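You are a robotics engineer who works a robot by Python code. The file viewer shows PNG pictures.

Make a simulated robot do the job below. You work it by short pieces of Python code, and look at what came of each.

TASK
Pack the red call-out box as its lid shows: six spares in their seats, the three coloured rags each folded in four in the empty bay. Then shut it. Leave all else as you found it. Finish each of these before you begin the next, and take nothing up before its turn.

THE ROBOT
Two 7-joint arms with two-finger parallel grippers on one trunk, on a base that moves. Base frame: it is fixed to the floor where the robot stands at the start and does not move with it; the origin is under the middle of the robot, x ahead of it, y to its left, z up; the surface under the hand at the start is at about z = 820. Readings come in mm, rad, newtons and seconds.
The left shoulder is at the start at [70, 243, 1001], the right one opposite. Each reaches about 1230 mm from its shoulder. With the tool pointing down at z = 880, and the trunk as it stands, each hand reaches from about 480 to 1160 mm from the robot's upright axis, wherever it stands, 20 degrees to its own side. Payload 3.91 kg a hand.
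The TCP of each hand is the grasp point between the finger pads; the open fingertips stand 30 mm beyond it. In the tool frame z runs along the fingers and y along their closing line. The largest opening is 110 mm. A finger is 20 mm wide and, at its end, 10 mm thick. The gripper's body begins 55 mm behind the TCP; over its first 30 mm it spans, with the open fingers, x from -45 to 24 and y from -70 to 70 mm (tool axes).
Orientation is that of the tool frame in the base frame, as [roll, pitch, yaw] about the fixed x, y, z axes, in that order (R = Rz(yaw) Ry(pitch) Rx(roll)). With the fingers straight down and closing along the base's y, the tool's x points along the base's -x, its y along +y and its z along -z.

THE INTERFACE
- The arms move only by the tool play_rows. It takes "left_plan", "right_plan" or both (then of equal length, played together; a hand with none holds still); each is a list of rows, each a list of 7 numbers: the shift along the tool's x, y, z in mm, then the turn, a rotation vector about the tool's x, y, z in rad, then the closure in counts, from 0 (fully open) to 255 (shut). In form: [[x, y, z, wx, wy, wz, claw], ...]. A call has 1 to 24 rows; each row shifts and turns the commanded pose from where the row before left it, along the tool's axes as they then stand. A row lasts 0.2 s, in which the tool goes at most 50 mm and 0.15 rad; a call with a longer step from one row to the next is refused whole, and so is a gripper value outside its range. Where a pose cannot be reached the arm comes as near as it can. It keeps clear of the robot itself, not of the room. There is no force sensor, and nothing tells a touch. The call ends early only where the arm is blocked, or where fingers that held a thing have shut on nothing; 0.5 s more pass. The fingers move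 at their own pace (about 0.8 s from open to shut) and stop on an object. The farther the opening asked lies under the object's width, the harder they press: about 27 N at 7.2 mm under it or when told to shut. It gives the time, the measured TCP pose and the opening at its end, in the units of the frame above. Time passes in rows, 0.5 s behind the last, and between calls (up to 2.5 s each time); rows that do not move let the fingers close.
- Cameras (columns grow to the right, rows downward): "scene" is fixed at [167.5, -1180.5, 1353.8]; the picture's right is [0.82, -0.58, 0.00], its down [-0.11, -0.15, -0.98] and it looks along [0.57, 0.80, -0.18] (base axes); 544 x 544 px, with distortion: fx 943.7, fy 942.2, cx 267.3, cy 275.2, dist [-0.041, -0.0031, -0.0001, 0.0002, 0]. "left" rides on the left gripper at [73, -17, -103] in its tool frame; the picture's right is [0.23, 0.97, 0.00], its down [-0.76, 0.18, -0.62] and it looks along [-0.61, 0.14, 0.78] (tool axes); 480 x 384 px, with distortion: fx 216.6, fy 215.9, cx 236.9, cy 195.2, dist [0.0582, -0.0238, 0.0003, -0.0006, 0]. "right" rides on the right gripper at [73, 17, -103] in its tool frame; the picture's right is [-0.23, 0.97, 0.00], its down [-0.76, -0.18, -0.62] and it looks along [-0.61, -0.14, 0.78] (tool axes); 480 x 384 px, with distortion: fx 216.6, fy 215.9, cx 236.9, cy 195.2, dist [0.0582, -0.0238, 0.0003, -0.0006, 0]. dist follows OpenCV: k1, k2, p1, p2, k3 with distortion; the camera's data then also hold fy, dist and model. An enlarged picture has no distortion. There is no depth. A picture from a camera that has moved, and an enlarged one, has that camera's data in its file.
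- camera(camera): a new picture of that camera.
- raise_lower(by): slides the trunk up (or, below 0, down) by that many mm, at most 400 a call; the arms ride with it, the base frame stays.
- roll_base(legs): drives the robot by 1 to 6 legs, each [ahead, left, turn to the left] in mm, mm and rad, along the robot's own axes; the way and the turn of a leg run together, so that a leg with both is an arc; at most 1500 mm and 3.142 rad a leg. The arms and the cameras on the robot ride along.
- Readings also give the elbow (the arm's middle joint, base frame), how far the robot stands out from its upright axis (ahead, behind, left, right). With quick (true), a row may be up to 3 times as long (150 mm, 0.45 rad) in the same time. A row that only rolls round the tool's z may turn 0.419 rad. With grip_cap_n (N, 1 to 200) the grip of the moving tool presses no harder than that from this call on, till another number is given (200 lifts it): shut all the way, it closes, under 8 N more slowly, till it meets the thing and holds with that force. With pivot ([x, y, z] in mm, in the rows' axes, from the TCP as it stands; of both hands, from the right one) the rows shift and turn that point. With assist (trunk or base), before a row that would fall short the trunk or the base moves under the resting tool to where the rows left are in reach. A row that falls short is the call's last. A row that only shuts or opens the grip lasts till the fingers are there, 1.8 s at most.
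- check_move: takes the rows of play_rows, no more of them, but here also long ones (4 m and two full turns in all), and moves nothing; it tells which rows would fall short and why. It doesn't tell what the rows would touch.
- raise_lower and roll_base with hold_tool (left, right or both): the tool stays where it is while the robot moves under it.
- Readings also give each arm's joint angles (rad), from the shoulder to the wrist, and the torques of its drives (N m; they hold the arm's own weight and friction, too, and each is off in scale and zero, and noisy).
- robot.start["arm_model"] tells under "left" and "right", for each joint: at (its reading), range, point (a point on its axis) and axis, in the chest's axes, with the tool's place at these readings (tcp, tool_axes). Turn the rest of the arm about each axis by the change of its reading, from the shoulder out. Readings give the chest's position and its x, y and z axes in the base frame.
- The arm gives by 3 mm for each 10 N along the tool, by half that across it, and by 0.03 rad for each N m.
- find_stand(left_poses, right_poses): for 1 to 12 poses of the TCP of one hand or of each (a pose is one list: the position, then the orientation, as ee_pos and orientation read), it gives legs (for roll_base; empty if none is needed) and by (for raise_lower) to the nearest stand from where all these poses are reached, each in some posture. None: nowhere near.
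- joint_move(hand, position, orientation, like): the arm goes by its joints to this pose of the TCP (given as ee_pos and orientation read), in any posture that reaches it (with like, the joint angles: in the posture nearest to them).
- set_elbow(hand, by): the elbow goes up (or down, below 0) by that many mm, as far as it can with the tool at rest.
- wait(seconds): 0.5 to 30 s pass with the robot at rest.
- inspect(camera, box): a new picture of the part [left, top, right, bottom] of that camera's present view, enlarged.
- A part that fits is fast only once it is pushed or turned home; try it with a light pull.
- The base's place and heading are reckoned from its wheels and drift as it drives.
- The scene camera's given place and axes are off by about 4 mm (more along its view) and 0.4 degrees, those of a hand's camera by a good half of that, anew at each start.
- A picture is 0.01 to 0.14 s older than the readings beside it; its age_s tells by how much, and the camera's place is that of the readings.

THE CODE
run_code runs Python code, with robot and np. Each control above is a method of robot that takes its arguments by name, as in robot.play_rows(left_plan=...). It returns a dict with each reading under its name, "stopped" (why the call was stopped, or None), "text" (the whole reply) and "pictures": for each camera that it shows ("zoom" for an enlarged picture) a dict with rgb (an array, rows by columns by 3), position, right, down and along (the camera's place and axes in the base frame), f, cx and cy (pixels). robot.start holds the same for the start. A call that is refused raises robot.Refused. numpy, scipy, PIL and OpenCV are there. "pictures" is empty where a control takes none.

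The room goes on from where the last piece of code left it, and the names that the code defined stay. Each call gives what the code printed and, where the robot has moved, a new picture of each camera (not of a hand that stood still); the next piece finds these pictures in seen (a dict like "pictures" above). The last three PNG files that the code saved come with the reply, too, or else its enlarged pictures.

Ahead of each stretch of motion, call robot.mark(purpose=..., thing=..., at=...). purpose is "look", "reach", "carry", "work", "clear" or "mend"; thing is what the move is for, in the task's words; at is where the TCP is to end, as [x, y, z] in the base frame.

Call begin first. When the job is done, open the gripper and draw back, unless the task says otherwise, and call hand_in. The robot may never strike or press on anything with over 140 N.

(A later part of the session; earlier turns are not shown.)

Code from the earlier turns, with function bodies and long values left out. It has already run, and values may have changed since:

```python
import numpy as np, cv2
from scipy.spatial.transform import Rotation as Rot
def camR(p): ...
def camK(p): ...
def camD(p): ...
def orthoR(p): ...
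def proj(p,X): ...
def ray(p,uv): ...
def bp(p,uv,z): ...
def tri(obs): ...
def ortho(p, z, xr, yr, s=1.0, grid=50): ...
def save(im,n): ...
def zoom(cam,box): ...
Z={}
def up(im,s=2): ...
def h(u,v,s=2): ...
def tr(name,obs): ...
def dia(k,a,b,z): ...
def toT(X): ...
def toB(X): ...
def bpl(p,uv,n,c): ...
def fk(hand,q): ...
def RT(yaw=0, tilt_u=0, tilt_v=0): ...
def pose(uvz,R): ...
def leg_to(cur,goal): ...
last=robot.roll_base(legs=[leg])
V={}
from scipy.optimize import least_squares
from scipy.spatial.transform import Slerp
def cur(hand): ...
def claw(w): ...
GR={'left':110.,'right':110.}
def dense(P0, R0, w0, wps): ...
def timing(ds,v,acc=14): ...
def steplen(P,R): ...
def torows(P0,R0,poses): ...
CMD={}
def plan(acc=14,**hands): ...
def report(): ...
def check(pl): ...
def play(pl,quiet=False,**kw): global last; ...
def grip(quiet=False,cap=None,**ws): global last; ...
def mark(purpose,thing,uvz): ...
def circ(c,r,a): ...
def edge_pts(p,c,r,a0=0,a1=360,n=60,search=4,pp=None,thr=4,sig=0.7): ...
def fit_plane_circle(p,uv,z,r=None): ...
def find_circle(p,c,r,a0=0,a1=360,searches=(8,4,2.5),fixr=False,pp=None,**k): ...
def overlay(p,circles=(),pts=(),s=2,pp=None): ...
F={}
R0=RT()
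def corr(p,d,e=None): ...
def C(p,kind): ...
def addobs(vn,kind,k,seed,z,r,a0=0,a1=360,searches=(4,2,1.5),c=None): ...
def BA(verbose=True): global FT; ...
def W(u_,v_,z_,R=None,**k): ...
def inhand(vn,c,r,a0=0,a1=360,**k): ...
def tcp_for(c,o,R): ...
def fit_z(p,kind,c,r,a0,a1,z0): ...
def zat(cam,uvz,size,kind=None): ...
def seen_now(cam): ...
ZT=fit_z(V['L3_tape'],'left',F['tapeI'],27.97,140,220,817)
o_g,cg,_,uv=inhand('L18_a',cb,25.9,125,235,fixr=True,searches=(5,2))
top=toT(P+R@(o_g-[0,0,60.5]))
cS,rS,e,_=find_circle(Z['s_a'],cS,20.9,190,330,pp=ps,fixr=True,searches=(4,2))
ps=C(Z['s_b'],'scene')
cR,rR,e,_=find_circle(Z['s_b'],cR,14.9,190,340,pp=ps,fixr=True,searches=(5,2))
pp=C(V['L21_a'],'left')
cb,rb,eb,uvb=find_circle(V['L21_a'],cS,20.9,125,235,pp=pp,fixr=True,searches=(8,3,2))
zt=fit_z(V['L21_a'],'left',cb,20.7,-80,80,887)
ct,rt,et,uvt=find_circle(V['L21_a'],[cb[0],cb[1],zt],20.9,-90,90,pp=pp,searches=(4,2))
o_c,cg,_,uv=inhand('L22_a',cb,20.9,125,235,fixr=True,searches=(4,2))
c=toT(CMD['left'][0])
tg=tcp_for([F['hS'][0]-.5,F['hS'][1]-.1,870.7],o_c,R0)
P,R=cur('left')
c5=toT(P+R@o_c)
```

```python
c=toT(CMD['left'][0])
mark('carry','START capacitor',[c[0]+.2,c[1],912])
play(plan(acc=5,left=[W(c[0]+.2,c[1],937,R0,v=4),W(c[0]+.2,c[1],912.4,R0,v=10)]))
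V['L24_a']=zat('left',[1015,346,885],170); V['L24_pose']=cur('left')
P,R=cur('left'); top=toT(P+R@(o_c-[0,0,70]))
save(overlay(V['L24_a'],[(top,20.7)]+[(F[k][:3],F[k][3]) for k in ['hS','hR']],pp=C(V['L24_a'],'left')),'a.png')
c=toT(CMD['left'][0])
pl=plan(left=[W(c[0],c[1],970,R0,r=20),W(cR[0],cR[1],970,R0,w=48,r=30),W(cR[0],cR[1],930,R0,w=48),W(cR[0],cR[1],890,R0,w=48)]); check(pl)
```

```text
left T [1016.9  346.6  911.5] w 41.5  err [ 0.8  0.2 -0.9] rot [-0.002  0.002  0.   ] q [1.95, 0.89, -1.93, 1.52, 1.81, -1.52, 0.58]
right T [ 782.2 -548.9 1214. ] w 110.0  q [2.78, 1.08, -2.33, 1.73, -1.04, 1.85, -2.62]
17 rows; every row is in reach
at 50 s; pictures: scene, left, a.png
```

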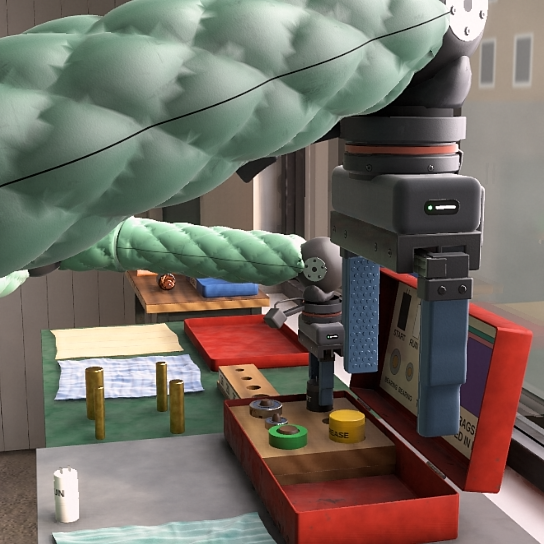

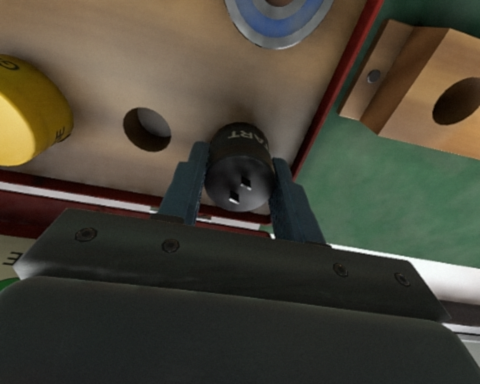

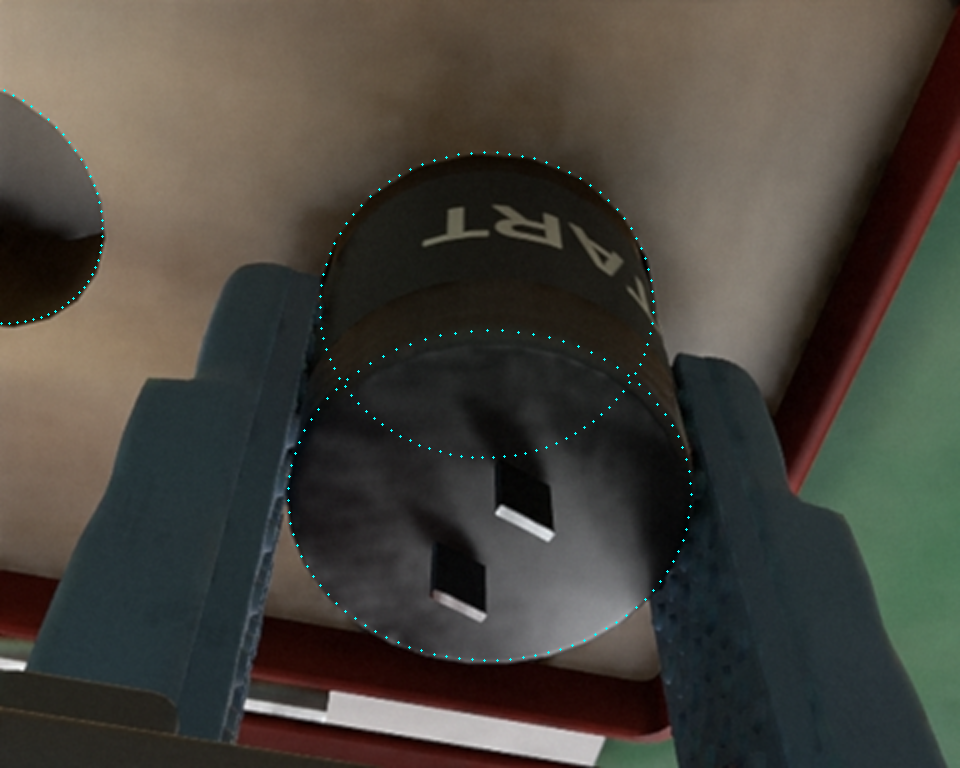

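```python
c=toT(CMD['left'][0])
mark('clear','START capacitor',[c[0],c[1],960]); grip(left=52,quiet=True)
mark('reach','RUN capacitor',[cR[0],cR[1],890])
play(plan(left=[W(c[0],c[1],968,R0,r=18),W(cR[0],cR[1],968,R0,w=48,r=30),W(cR[0],cR[1],930,R0,w=48)]))
print(last['chest position'],last['trunk travel left (down, up)'])
V['L25_a']=zat('left',[cR[0],cR[1],865],150); V['L25_pose']=cur('left'); V['L25_full']=seen_now('left')
pp=C(V['L25_a'],'left')
cb,rb,eb,uvb=find_circle(V['L25_a'],cR,14.9,125,235,pp=pp,fixr=True,searches=(8,3,2)); print(cb,eb)
zt=fit_z(V['L25_a'],'left',cb,14.7,-80,80,885); print('top z',zt)
ct,rt,et,uvt=find_circle(V['L25_a'],[cb[0],cb[1],zt],14.9,-90,90,pp=pp,searches=(4,2)); print(ct,rt,et)
save(overlay(V['L25_a'],[(cb,rb),(ct,rt)],[uvb,uvt],pp=pp),'a.png')
```

```text
left T [607.9 135.5 929.1] w 49.5  err [ 0.6 -0.6 -0.9] rot [ 0.004 -0.002  0.   ] q [2.16, 0.98, -1.87, 2.5, 1.92, -1.44, 1.45]
right T [ 782.  -549.5 1214. ] w 110.0  q [2.78, 1.08, -2.33, 1.73, -1.04, 1.85, -2.62]
[132.4, -102.1, 999.0] [-446.0, 494.0]
[607.50618756 134.55268093 818.75552094] 0.026924352098310678
top z 883.3936611165561
[606.25362465 134.20454332 883.39366112] 14.7139801806721 0.035481544514151864
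at 54 s; pictures: scene, left, a.png
```

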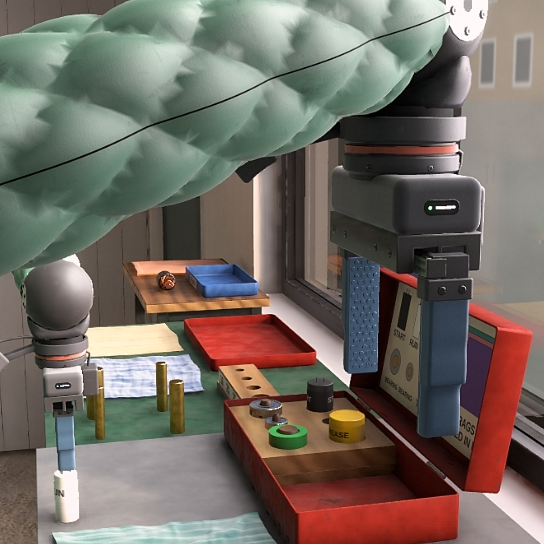

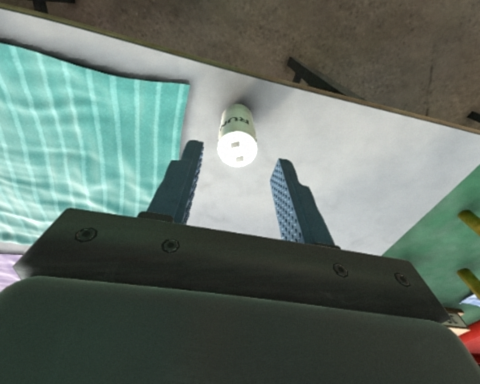

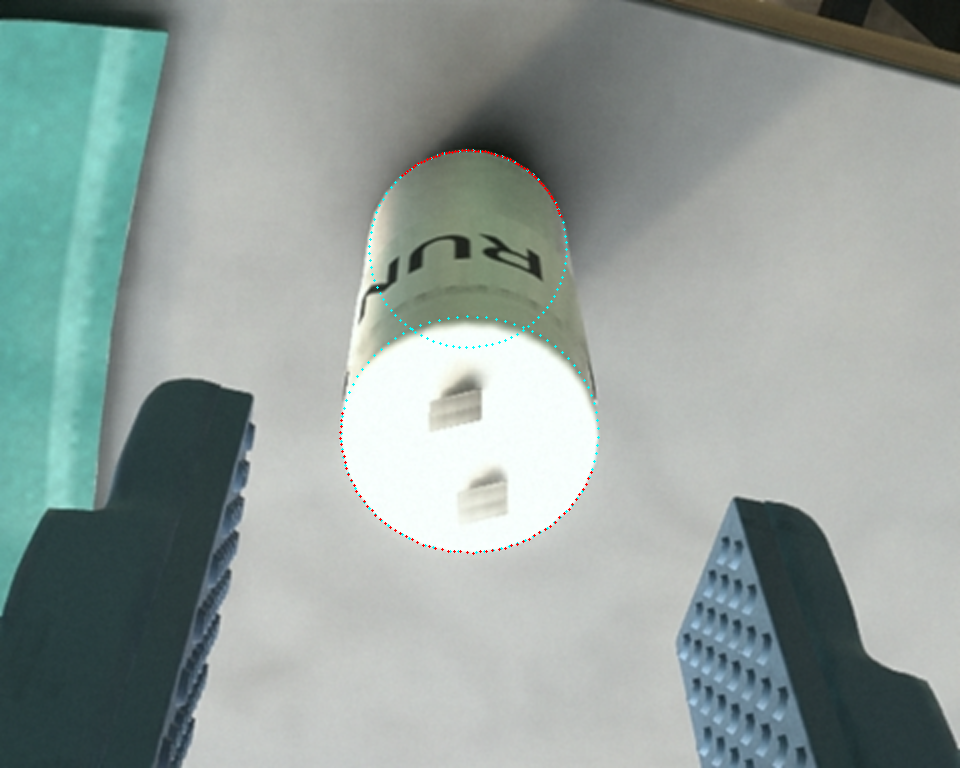

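```python
c=cb.copy()
mark('reach','RUN capacitor',[c[0],c[1],888])
pl=plan(left=[W(c[0]-.4,c[1]+.4,912,R0,w=44,r=5),W(c[0]-.4,c[1]+.4,889,R0,w=43,v=18)]); check(pl)
play(pl)
grip(left=0,cap=14)
print(last['chest position'],last['trunk travel left (down, up)'])
V['L26_a']=zat('left',[c[0],c[1],855],160); V['L26_pose']=cur('left')
o_r,cg,_,uv=inhand('L26_a',cb,14.9,125,235,fixr=True,searches=(4,2))
save(overlay(V['L26_a'],[(cg,14.9)],[uv],pp=C(V['L26_a'],'left')),'b.png')
assert 27<last['left_gripper_width']<32
c=toT(CMD['left'][0])
tg=tcp_for([F['hR'][0]-.6,F['hR'][1]-.1,871],o_r,R0); print(tg)
mark('carry','RUN capacitor',[tg[0],tg[1],909])
play(plan(left=[W(c[0],c[1],985,R0,r=90),W(tg[0]-45,tg[1],985,R0,r=45),W(tg[0],tg[1],975,R0,r=20),W(*tg,R0,v=25)]))
V['L27_a']=zat('left',[1015,281,880],150); V['L27_pose']=cur('left')
V['S27_f']=zoom('scene',[285,350,380,445])
P,R=cur('left'); o,c5,r5,uv=inhand('L27_a',toT(P+R@o_r),14.9,125,235,fixr=True,searches=(2,1.5)); print('offset',c5[:2]-F['hR'][:2])
save(overlay(V['L27_a'],[(c5,14.9)]+[(F[k][:3],F[k][3]) for k in ['hR']],pp=C(V['L27_a'],'left')),'a.png')
save(overlay(V['S27_f'],[(c5,14.9),(F['hR'][:3],F['hR'][3])],pp=C(V['S27_f'],'scene')),'c.png')
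```

```text
4 rows; every row is in reach
left T [607.6 133.8 888.4] w 44.5  err [ 0.5 -1.1 -0.6] rot [ 0.004 -0.002  0.   ] q [2.1, 0.97, -1.92, 2.52, 1.82, -1.4, 1.48]
right T [ 782.1 -549.7 1213.7] w 110.0  q [2.78, 1.08, -2.33, 1.73, -1.04, 1.85, -2.62]
left T [608.5 134.2 888.3] w 28.8  err [ 1.4 -0.7 -0.7] rot [ 0.004  0.004 -0.002] q [2.1, 0.97, -1.92, 2.52, 1.82, -1.4, 1.48]
right T [ 782.2 -549.4 1213.9] w 110.0  q [2.78, 1.08, -2.33, 1.73, -1.04, 1.85, -2.62]
[132.5, -102.3, 1000.0] [-446.0, 494.0]
in hand [ 7.200e-01 -5.000e-02  6.955e+01] at [607.52 134.41 818.76] 29.8 0.028 60
[1015.68157084  281.49495279  940.54816322]
STOPPED stopped in row 7 (left hand): the held thing left the tool; the commanded pose is now the measured one t: 58.4
left_ee_pos: [751.1, -93.4, 984.7]
left_orientation: [-3.142, -0.002, 2.768]
left_gripper_width: 11.2
left_joint angles: [2.164, 1.0, -1.866, 2.215, 1.943, -1.555, 1.164]
left_joint torques: [29.01, -16.71, 17.02, -4.2, -0.49, 0.88, -0.19]
left_elbow: [693.0, 408.0, 1172.0]
right_ee_pos: [528.6, -796.0, 1214.0]
right_orientation: [3.14, 0.0, 2.768]
right_gripper_width: 110.0
right_joint angles: [2.78, 1.084, -2.332, 1.73, -1.04, 1.85, -2.625]
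right_joint torques: [26.56, -35.83, 14.79, -8.35, -0.07, -0.8, 0.09]
right_elbow: [47.0, -828.0, 1251.0]
left joints allow a turn about the tool's z of: [4.189, -2.094]
trunk travel left (down, up): [-446.0, 494.0]
robot x, y, heading: [125.2, -97.7, -0.375]
stands out: [690.0, 270.0, 760.0, 800.0]
chest position: [132.5, -102.2, 1000.3]
chest axes: [[0.9312, -0.3644, -0.0067], [0.3645, 0.9312, 0.0011], [0.0059, -0.0035, 1.0]]
stopped in row 7 (left hand): the held thing left the tool; the commanded pose is now the measured one
left T [733.7 185.8 984.7] w 11.2  q [2.16, 1.0, -1.87, 2.22, 1.94, -1.56, 1.16]
right T [ 781.6 -549.6 1214. ] w 110.0  q [2.78, 1.08, -2.33, 1.73, -1.04, 1.85, -2.62]
Traceback (most recent call last):
  File "code37", line 15, in <module>
    play(plan(left=[W(c[0],c[1],985,R0,r=90),W(tg[0]-45,tg[1],985,R0,r=45),W(tg[0],tg[1],975,R0,r=20),W(*tg,R0,v=25)]))
    ~~~~^^^^^^^^^^^^^^^^^^^^^^^^^^^^^^^^^^^^^^^^^^^^^^^^^^^^^^^^^^^^^^^^^^^^^^^^^^^^^^^^^^^^^^^^^^^^^^^^^^^^^^^^^^^^^^^
  File "code12", line 72, in play
    print('STOPPED',last['stopped'],last['text']); CMD.clear(); report(); raise RuntimeError('stopped')
                                                                          ^^^^^^^^^^^^^^^^^^^^^^^^^^^^^
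RuntimeError: stopped
at 58 s; pictures: scene, left, b.png
```

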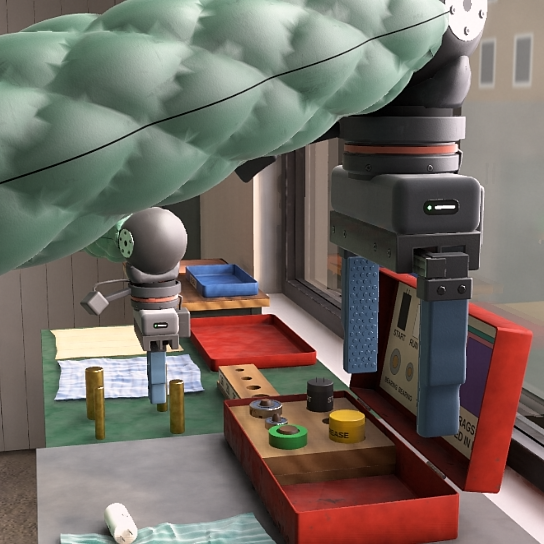

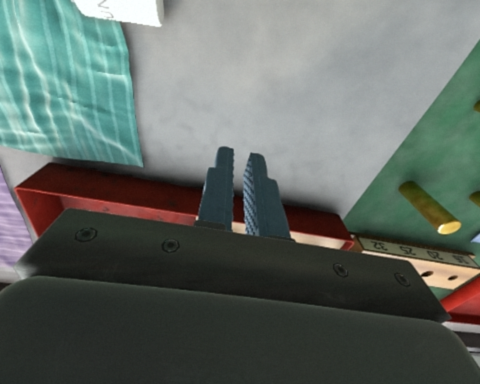

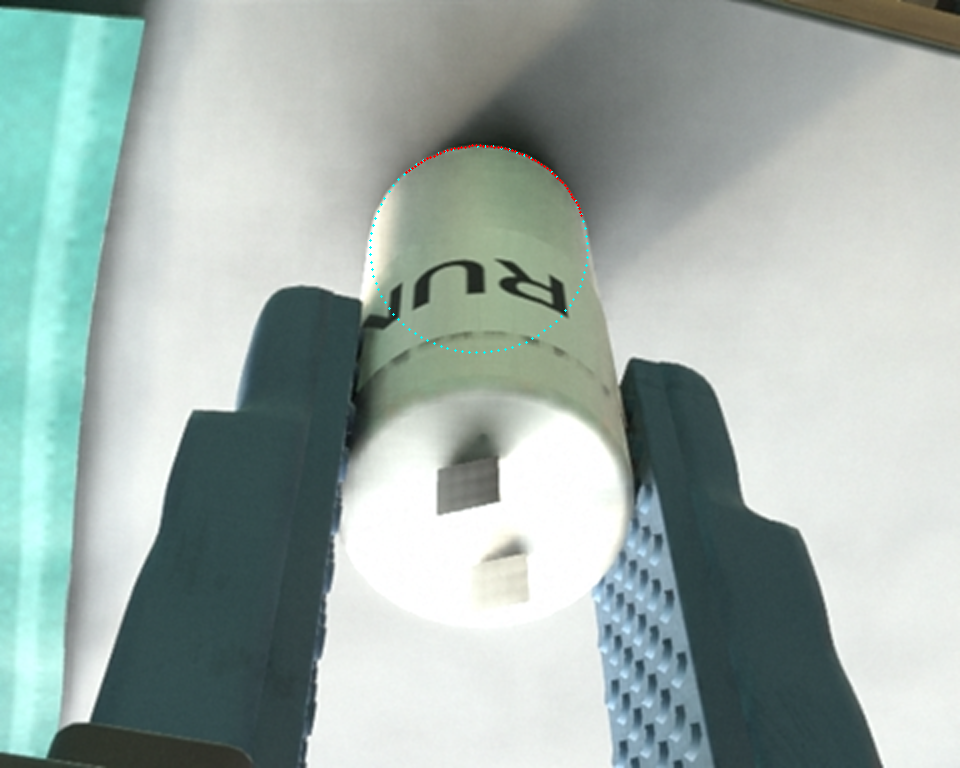

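```python
print(last['text'][:200])
V['S28']=zoom('scene',[75,464,155,544]); V['L28_full']=seen_now('left'); V['L28_a']=zoom('left',[50,0,190,112]); V['L28_pose']=cur('left')
V['L28_f']=zoom('left',[170,130,310,242])
save(up(V['S28']['rgb']),'a.png'); save(up(V['L28_a']['rgb']),'b.png'); save(up(V['L28_f']['rgb']),'c.png')
print(GR)
```

```text
t: 58.4
left_ee_pos: [751.1, -93.4, 984.7]
left_orientation: [-3.142, -0.002, 2.768]
left_gripper_width: 11.2
left_joint angles: [2.164, 1.0, -1.866, 2.215, 1.943, -1.555, 1.164]
left_joint torques: [
{'left': 0, 'right': 110.0}
at 59 s; pictures: a.png, b.png, c.png
```

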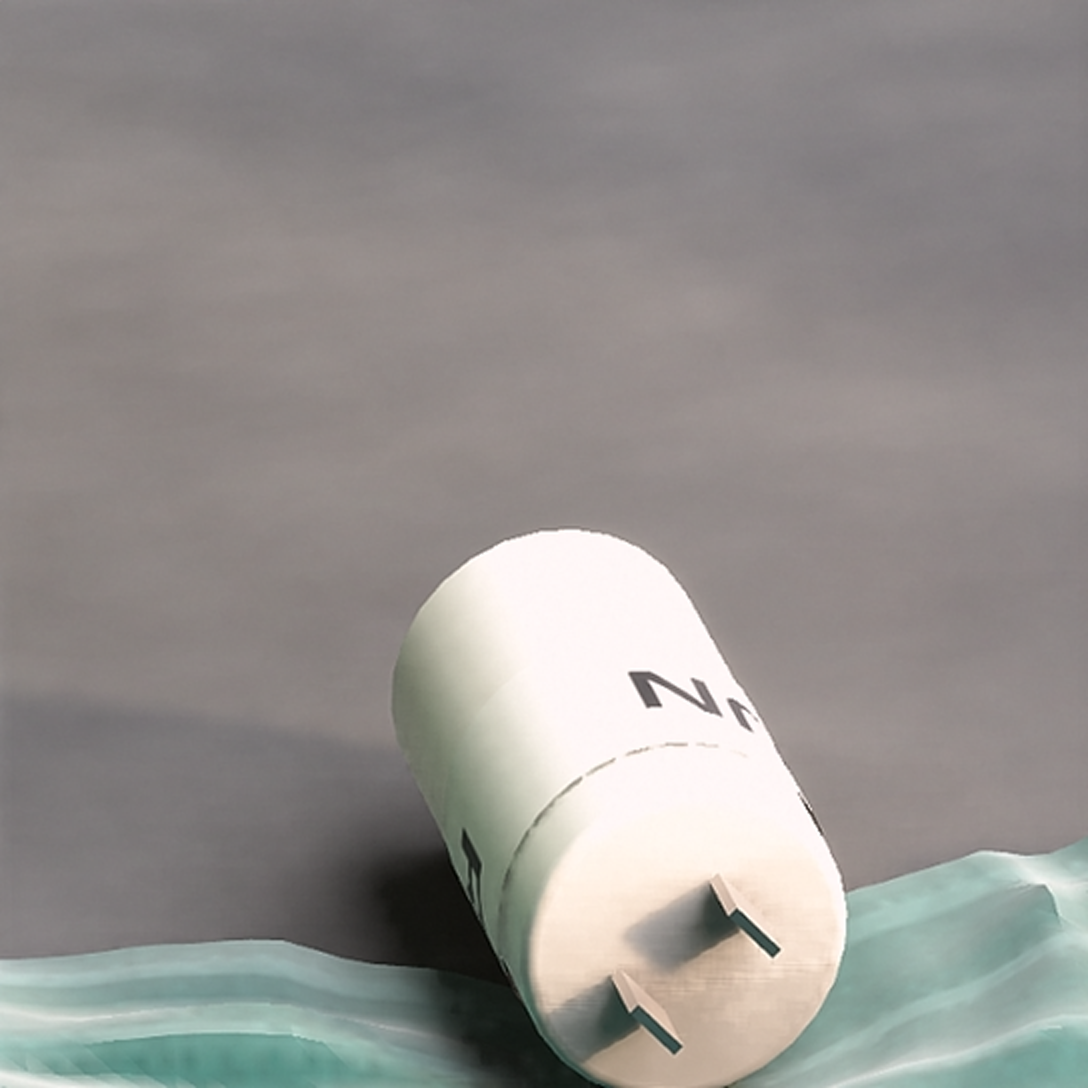

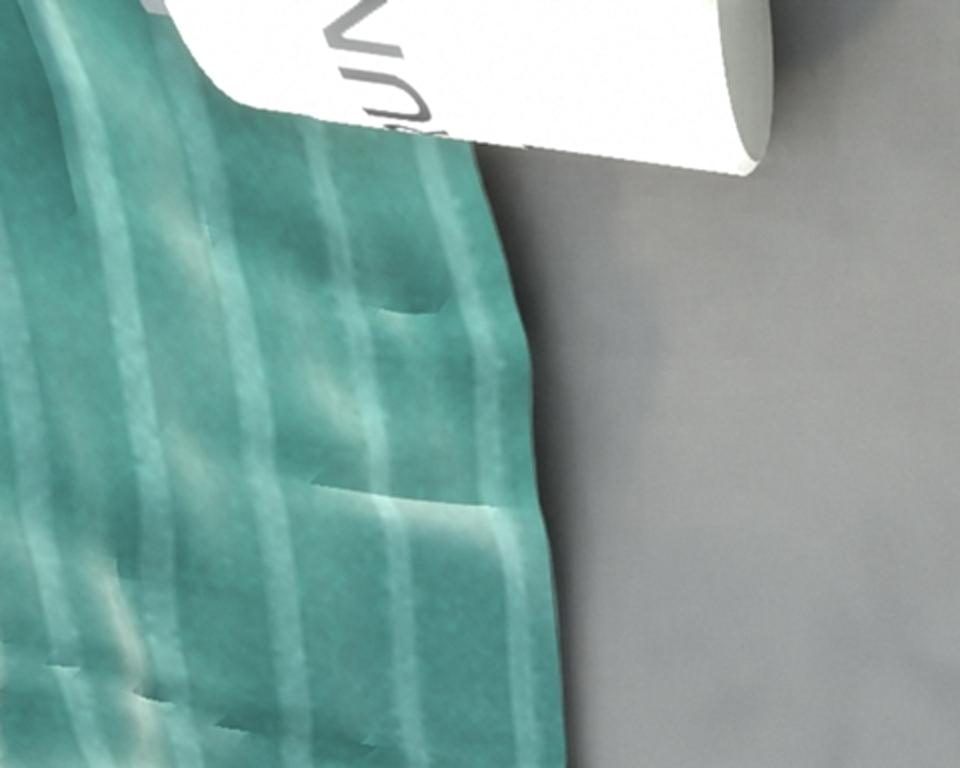

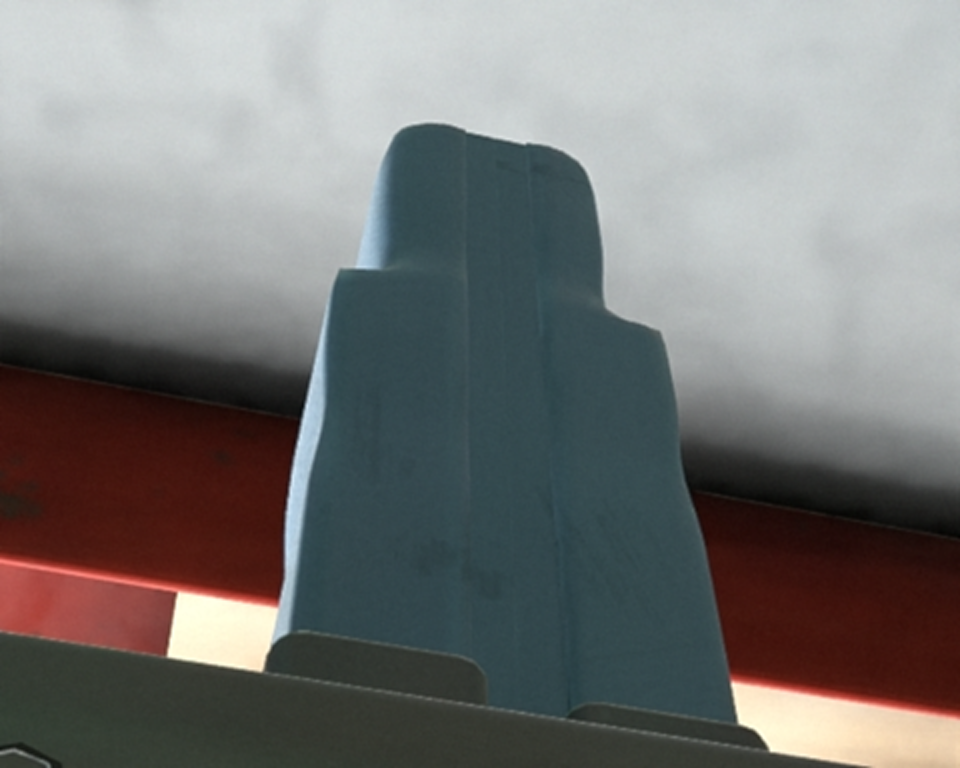

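```python
def axis_of(x): return toB([np.cos(x[4])*np.cos(x[3]),np.cos(x[4])*np.sin(x[3]),np.sin(x[4])])
def fit_cyl(obs,x0,r=14.85,L=None):
    def res(x):
        B=toB(x[:3]); a=axis_of(x); out=[]; Ln=L or x[5]
        for pp,side,base,top in obs:
            if len(side):
                d=ray(pp,side); n=np.cross(d,a); n/=np.linalg.norm(n,axis=1,keepdims=True); out+=list(np.abs(n@(B-pp['position']))-r)
            for pts,c in [(base,B+a*.5),(top,B+a*(Ln-.5))]:
                if len(pts):
                    e1=np.cross(a,[.3,.5,.8]);e1/=np.linalg.norm(e1);e2=np.cross(a,e1); t=np.linspace(0,2*np.pi,720)
                    X=c+(r-.3)*(np.cos(t)[:,None]*e1+np.sin(t)[:,None]*e2)-pp['position']; d=ray(pp,pts)
                    out+=list(np.linalg.norm(np.cross(X[None],d[:,None]),axis=2).min(1))
        if L: out.append(x[5]-L)
        return np.array(out)
    o=least_squares(res,x0,loss='soft_l1',f_scale=.3,x_scale=[1,1,1,.02,.02,1]); return o.x,o.fun
H=lambda l:[h(*q) for q in l]
obs=[(C(V['S28'],'scene'),H([(397,738),(440,820),(535,1030),(685,600),(740,697),(820,840)]),H([(393,690),(420,605),(480,553),(560,529),(620,540),(660,565)]),H([(847,915),(835,985),(795,1047),(760,1075),(560,1062)])),
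     (C(V['L28_a'],'left'),H([(250,105),(480,141),(740,175)]),H([(772,50),(768,130),(720,20),(728,100)]),H([(165,5),(195,65)]))]
xc,f=fit_cyl(obs,[655,120,833,-np.pi/2,0,63]); print(xc[:3].round(1),np.degrees(xc[3:5]).round(1),xc[5].round(1),f.round(2))
def pick_pose(x,alpha=45,s=47,low=825.5):
    a=axis_of(x); t=a.copy(); t[2]=0; t/=np.linalg.norm(t); al=np.radians(alpha); upv=np.array([0,0,1.])
    z=-np.cos(al)*upv-np.sin(al)*t; xx=-np.cos(al)*t+np.sin(al)*upv; R=np.stack([xx,np.cross(z,xx),z],1)
    X=toB(x[:3])+a*s; k=(low+30*np.cos(al)+10*np.sin(al)-X[2])/np.cos(al)
    return X-z*k,R
Pp,Rp=pick_pose(xc); print(toT(Pp).round(1),toT(Rp.T).round(2))
GR['left']=0
pre=toT(Pp+[0,0,55])
pl=plan(left=[W(*pre,Rp,w=52,r=20),W(*toT(Pp),Rp,w=50)]); check(pl)
Rq=RT(0,45)
pl=plan(left=[W(*pre,Rp,w=52,r=20),W(*toT(Pp),Rp,w=50),W(pre[0],pre[1],960,Rp),W(900,240,985,Rq),W(998,281,985,Rq),W(998,281,904,Rq)]); check(pl)
```

```text
[666.5 101.8 832.9] [-83.6   1.1] 65.3 [-0.01 -0.3   0.2  -0.24 -0.11 -0.01  0.08  0.23  0.03  0.05  0.06  0.11
  0.16  0.03  0.05  0.06  0.24  0.12  0.47  0.15  0.41  0.7   0.46  0.16
  0.19  0.15]
[674.   35.3 853.8] [[-0.08  0.7   0.71]
 [ 0.99  0.11  0.  ]
 [-0.08  0.7  -0.71]]
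17 rows; every row is in reach
39 rows; every row is in reach
at 59 s; pictures: scene, left
```

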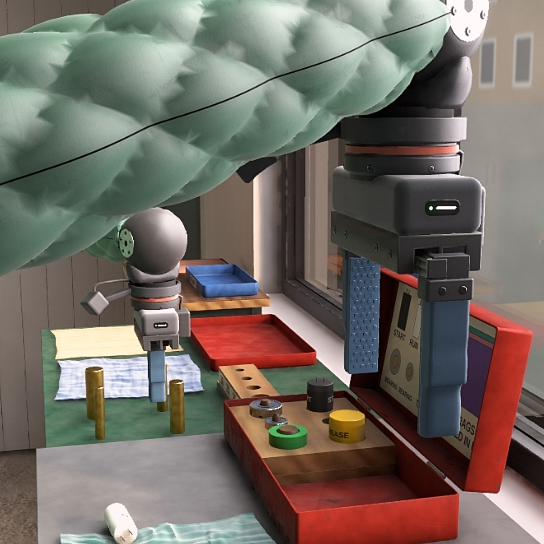

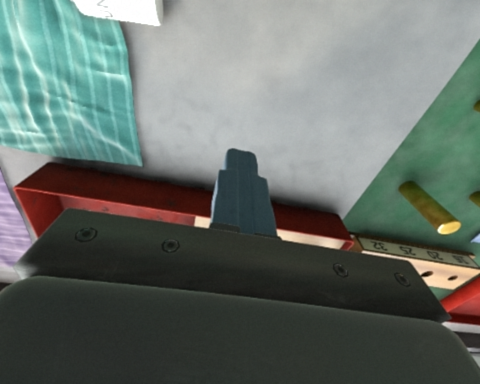

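```python
pre=toT(Pp+[0,0,40])
pl=plan(left=[W(pre[0],pre[1],pre[2]+25,Rp,w=52,r=25),W(*pre,Rp,w=52)])
mark('mend','RUN capacitor',toT(Pp))
play(pl)
print(toT(last['left_elbow']).round(0),last['chest position'])
V['L29_a']=zat('left',toT(toB(xc[:3])+axis_of(xc)*32),170); V['L29_pose']=cur('left')
def cyl_overlay(p,pp,x,r=14.85,s=2):
    im=up(p['rgb'],s).copy(); B=toB(x[:3]); a=axis_of(x); e1=np.cross(a,[.3,.5,.8]);e1/=np.linalg.norm(e1);e2=np.cross(a,e1); t=np.linspace(0,2*np.pi,60)
    for c in [B,B+a*x[5]]:
        for q in (proj(pp,c+r*(np.cos(t)[:,None]*e1+np.sin(t)[:,None]*e2))+.5)*s-.5: cv2.circle(im,(int(round(q[0])),int(round(q[1]))),1,(255,0,0),-1)
    return im
save(cyl_overlay(V['L29_a'],C(V['L29_a'],'left'),xc),'a.png')
```

```text
left T [674.2  35.5 893.7] w 52.0  err [ 0.2  0.3 -0.1] rot [ 0.001  0.001 -0.001] q [2.17, 0.33, -2.1, 2.19, 2.02, -1.8, 0.14]
right T [ 782.2 -549.5 1213.8] w 110.0  q [2.78, 1.08, -2.33, 1.73, -1.04, 1.85, -2.62]
[ 665.  339. 1282.] [132.8, -104.8, 1000.5]
at 62 s; pictures: scene, left, a.png
```

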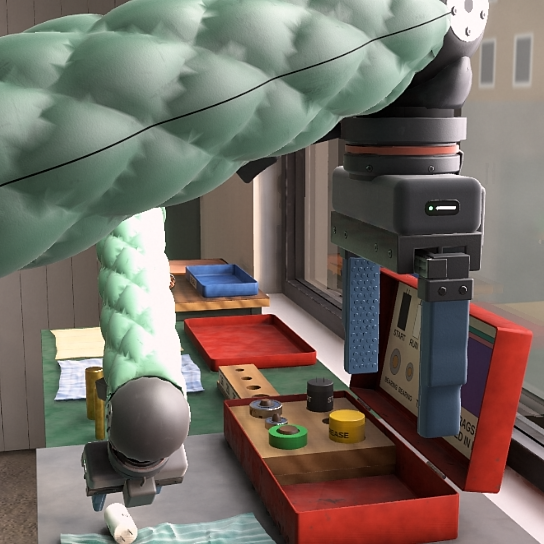

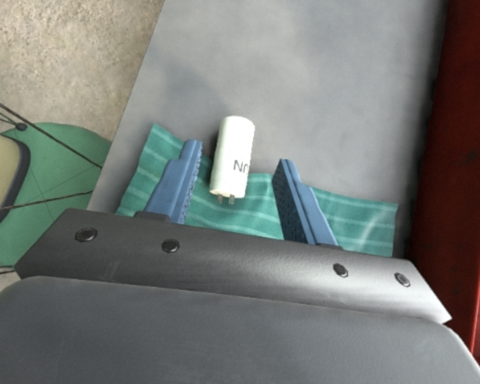

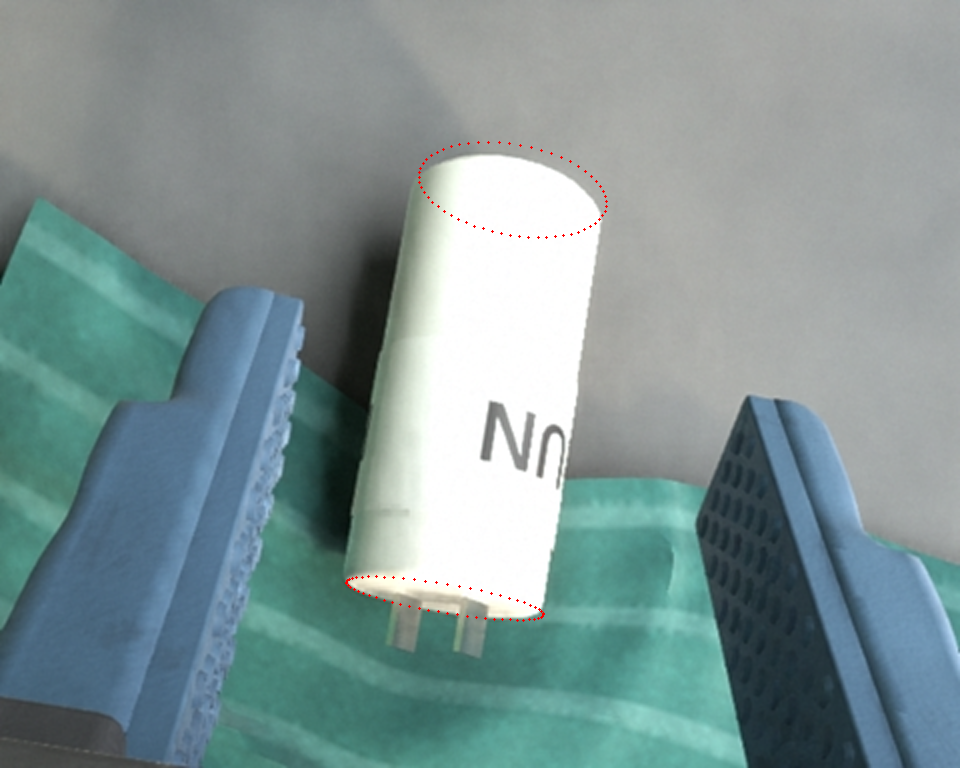

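```python
obs2=obs+[(C(V['L29_a'],'left'),H([(413,195),(386,320),(347,570),(600,235),(581,360),(546,595)]),H([(430,166),(460,157),(500,155),(540,166),(575,187)]),H([(360,593),(380,599),(500,619),(530,619)]))]
xc,f=fit_cyl(obs2,xc); print(xc[:3].round(1),np.degrees(xc[3:5]).round(1),xc[5].round(1),f.round(2))
Pp,Rp=pick_pose(xc,s=46,low=824.5); g=toT(Pp); print(g.round(1))
mark('mend','RUN capacitor',g)
play(plan(left=[W(g[0],g[1],g[2]+22,Rp,w=46,r=8),W(*g,Rp,w=44,v=15)]),quiet=True)
grip(left=0,cap=25)
V['L30_a']=zat('left',toT(toB(xc[:3])+axis_of(xc)*32),190); V['L30_pose']=cur('left')
V['S30']=zoom('scene',[70,454,160,544])
save(cyl_overlay(V['L30_a'],C(V['L30_a'],'left'),xc),'a.png'); save(up(V['S30']['rgb']),'b.png')
```

```text
[666.5 101.1 833. ] [-83.5   1.2] 65.1 [-0.14 -0.4   0.14 -0.13 -0.02  0.05  0.07  0.34  0.17  0.27  0.24  0.28
  0.16  0.1   0.15  0.17  0.14  0.21  0.58  0.3   0.3   0.04  1.15  0.81
  0.63  0.2   0.14  0.85  0.05 -0.11 -0.09  0.05  0.32  0.68  0.57  0.97
  1.53  0.23  0.12  0.07  0.11]
[673.8  36.6 852.8]
left T [674.2  36.7 852.5] w 28.5  err [ 0.4  0.1 -0.3] rot [ 0.002 -0.004 -0.003] q [2.12, 0.31, -2.13, 2.2, 1.96, -1.77, 0.18]
right T [ 782.2 -549.4 1213.9] w 110.0  q [2.78, 1.08, -2.33, 1.73, -1.04, 1.85, -2.62]
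at 64 s; pictures: scene, left, a.png, b.png
```

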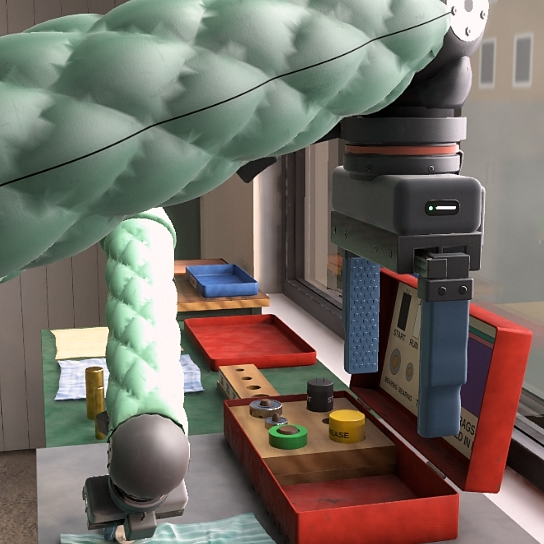

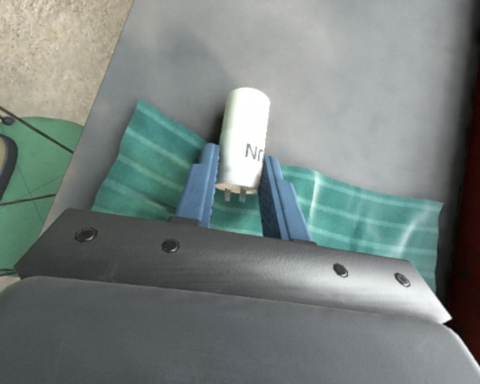

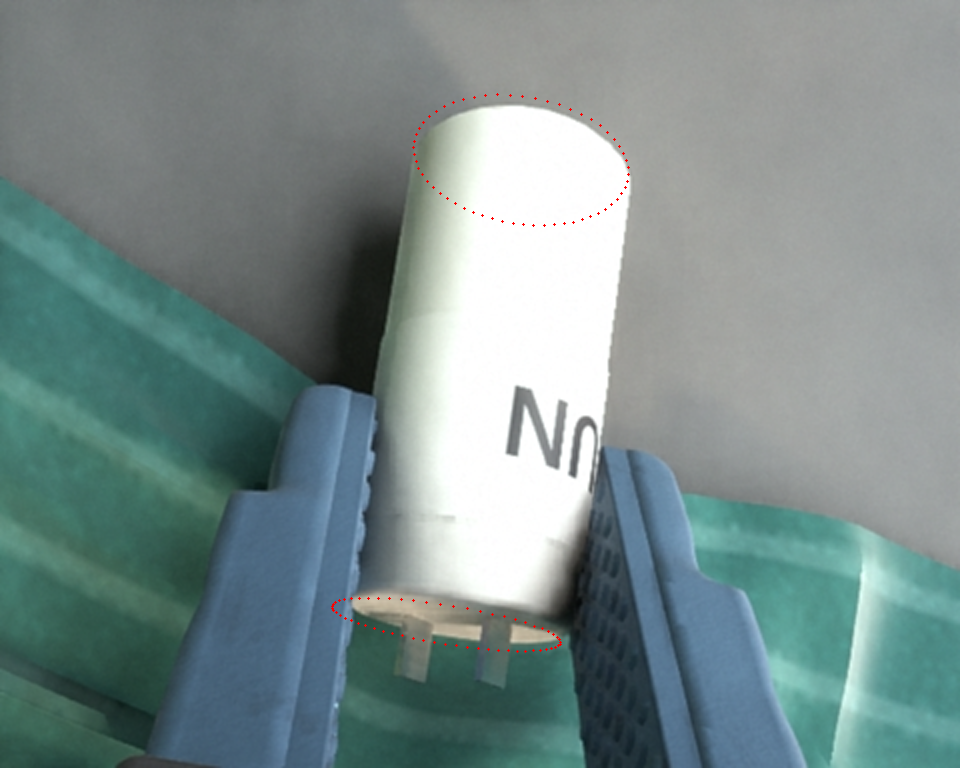

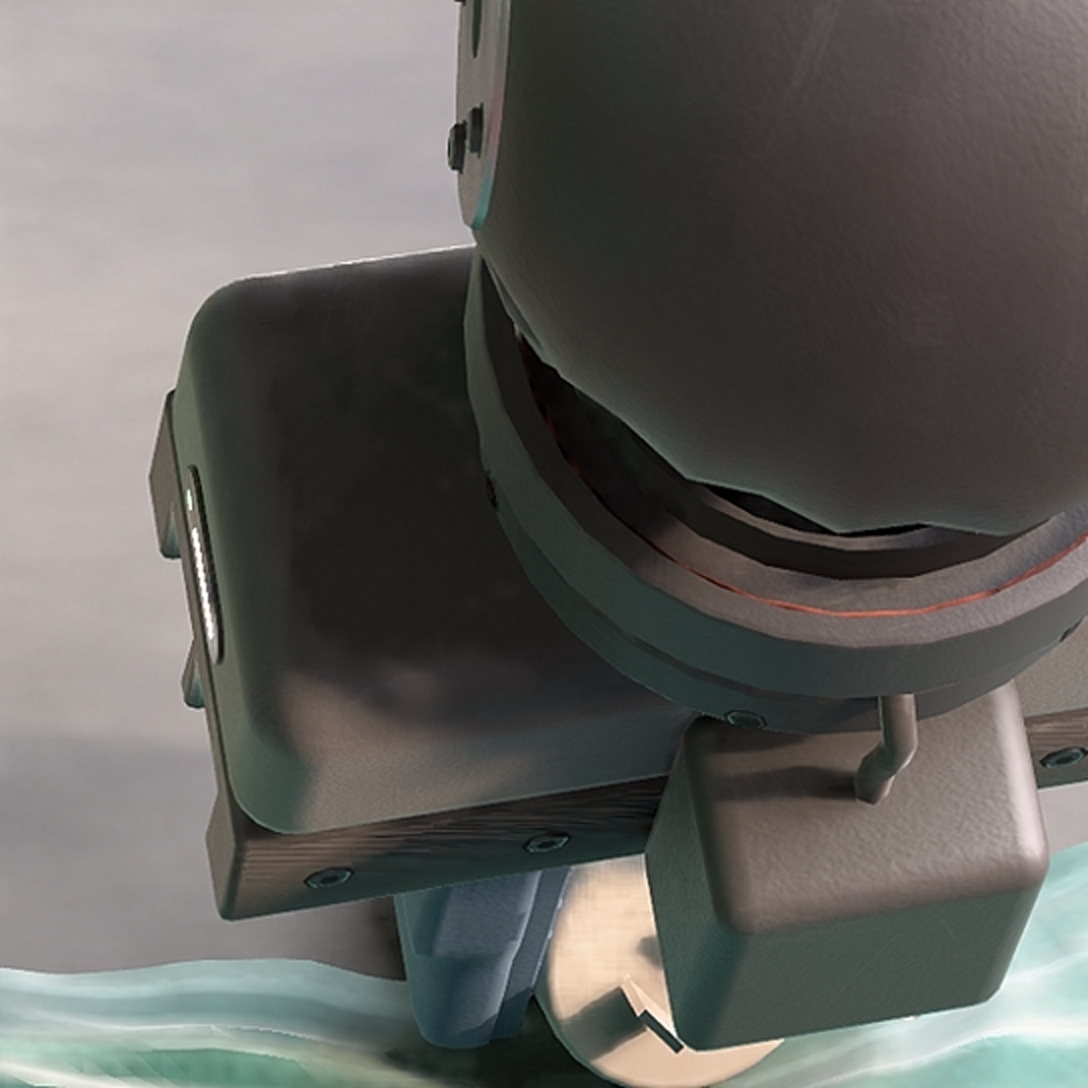

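```python
g=toT(CMD['left'][0])
mark('mend','RUN capacitor',[g[0],g[1],g[2]+45])
play(plan(acc=9,left=[W(g[0],g[1],g[2]+45,Rp,v=20)]))
V['L31_a']=zoom('left',[145,60,335,212]); V['L31_pose']=cur('left')
V['S31']=zoom('scene',[60,434,170,544])
save(up(V['L31_a']['rgb']),'a.png'); save(up(V['S31']['rgb']),'b.png')
```

```text
left T [673.8  36.  897.1] w 28.5  err [ 0.1 -0.6 -0.7] rot [ 0.002 -0.004 -0.003] q [2.18, 0.33, -2.09, 2.19, 2.02, -1.8, 0.14]
right T [ 782.3 -549.5 1213.7] w 110.0  q [2.78, 1.08, -2.33, 1.73, -1.04, 1.85, -2.62]
at 66 s; pictures: scene, left, a.png, b.png
```

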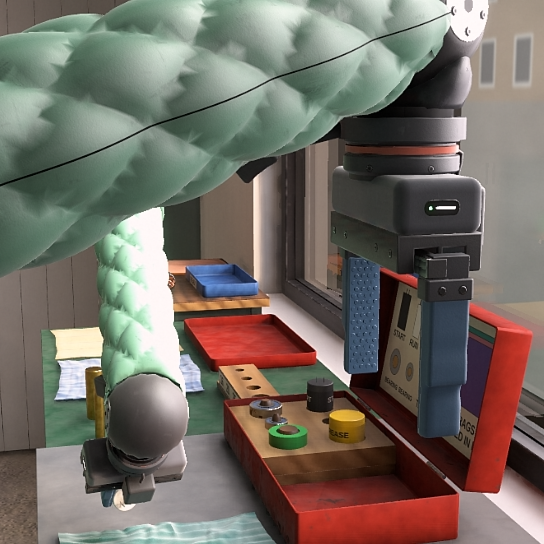

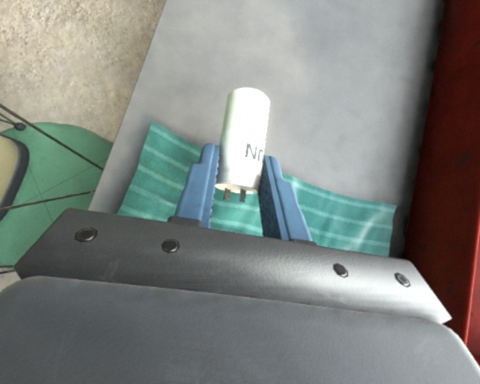

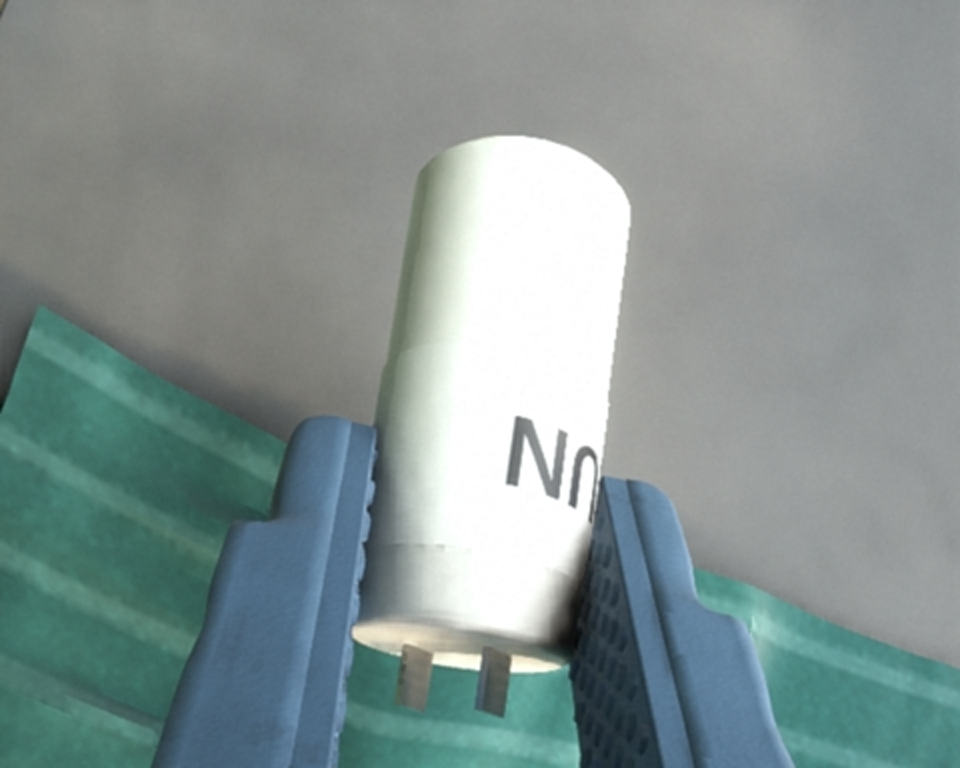

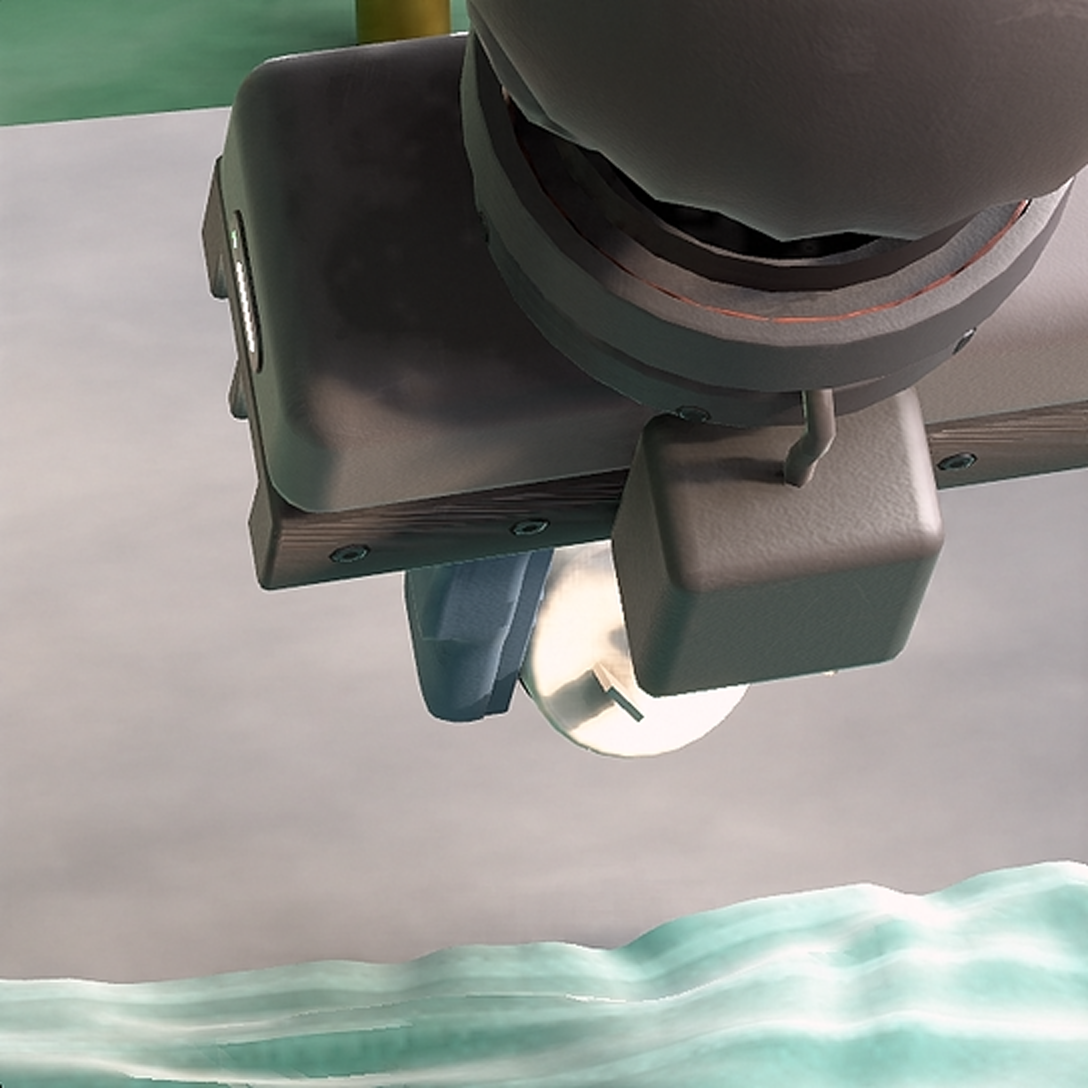

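```python
obs3=[(C(V['L31_a'],'left'),H([(412,200),(396,300),(387,355),(628,240),(618,310),(613,360)]),H([(430,162),(470,141),(510,135),(550,142),(590,162),(620,190)]),H([(362,642),(385,652),(450,667),(540,671)])),
      (C(V['S31'],'scene'),[],[],H([(540,705),(580,743),(635,757),(690,744),(730,712)]))]
x0=xc.copy(); x0[2]+=44.6
x3,f=fit_cyl(obs3,x0,L=64.0); print(x3[:3].round(1),np.degrees(x3[3:5]).round(1),f.round(2))
P,R=V['L31_pose']; oB=R.T@(toB(x3[:3])-P); oA=R.T@axis_of(x3); print(oB.round(2),oA.round(3))
P,R=V['L30_pose']; print((R.T@(toB(xc[:3])-P)).round(2),(R.T@axis_of(xc)).round(3))
oA2=R.T@axis_of(xc); oA=(oA+oA2)/2; oA[1]=0; oA/=np.linalg.norm(oA)
beta=np.degrees(np.arctan2(-oA[0],-oA[2])); Rq=RT(0,beta); print(beta,Rq@oA)
tg=tcp_for([F['hR'][0],F['hR'][1],874],oB,Rq); print(tg)
g=toT(CMD['left'][0]); Rm=Slerp([0,1],Rot.from_matrix([Rp,Rq]))([.12,.95]).as_matrix()
pl=plan(acc=10,left=[W(g[0]+15,g[1]+15,960,Rm[0],r=45,v=34),W(tg[0]-50,tg[1]-10,985,Rm[1],r=45,v=34),W(tg[0],tg[1],970,Rq,r=15,v=28),W(*tg,Rq,v=20)]); check(pl)
for Pn,Rn,w in pl['left'][1]: print(toT(Pn).round(0),toT(Pn+Rn@oB).round(0),toT(Pn+Rn@np.array([73,-17,-103])).round(0))
```

```text
[666.8 100.2 876.5] [-82.7   2.8] [0.17 0.18 0.2  0.34 0.14 0.29 0.02 0.04 0.16 0.04 0.33 0.14 0.13 0.04
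 0.05 0.12 0.12 0.15 0.05 0.11 0.07 0.  ]
[ 3.092e+01 -6.000e-02  6.027e+01] [-0.67   0.017 -0.742]
[31.94 -0.7  59.72] [-0.692  0.003 -0.722]
42.91512370114317 [-1.85158581e-16  6.46122311e-17  1.00000000e+00]
[997.1719899  281.59689158 939.19290045]
24 rows; every row is in reach
[675.  38. 902.] [667. 101. 880.] [ 659.   16. 1026.]
[678.  41. 914.] [669. 104. 891.] [ 659.   21. 1039.]
[684.  46. 933.] [673. 108. 906.] [ 660.   31. 1057.]
[695.  57. 951.] [683. 116. 920.] [ 664.   47. 1074.]
[708.  68. 959.] [694. 124. 925.] [ 669.   63. 1081.]
[723.  81. 963.] [709. 134. 924.] [ 677.   81. 1082.]
[740.  95. 965.] [725. 145. 922.] [ 685.   99. 1080.]
[757. 109. 967.] [742. 156. 920.] [ 694.  116. 1077.]
[773. 124. 968.] [759. 166. 918.] [ 703.  133. 1074.]
[790. 138. 970.] [777. 177. 916.] [ 713.  149. 1070.]
[807. 152. 971.] [795. 187. 915.] [ 722.  164. 1066.]
[824. 166. 973.] [813. 197. 913.] [ 732.  178. 1061.]
[840. 181. 975.] [832. 207. 913.] [ 743.  192. 1056.]
[857. 195. 976.] [852. 217. 913.] [ 754.  204. 1050.]
[874. 209. 978.] [872. 227. 913.] [ 765.  216. 1044.]
[891. 223. 980.] [892. 238. 913.] [ 777.  227. 1038.]
[907. 238. 981.] [912. 248. 914.] [ 790.  238. 1032.]
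[924. 251. 982.] [932. 258. 916.] [ 804.  247. 1025.]
[939. 262. 983.] [952. 266. 916.] [ 817.  253. 1018.]
[959. 272. 981.] [974. 274. 915.] [ 836.  260. 1011.]
[984. 279. 974.] [1002.  280.  908.] [ 861.  263. 1001.]
[997. 282. 959.] [1015.  281.  894.] [873. 265. 984.]
[997. 282. 944.] [1016.  282.  879.] [874. 265. 970.]
[997. 282. 939.] [1016.  282.  874.] [874. 265. 965.]
at 66 s; pictures: scene
```

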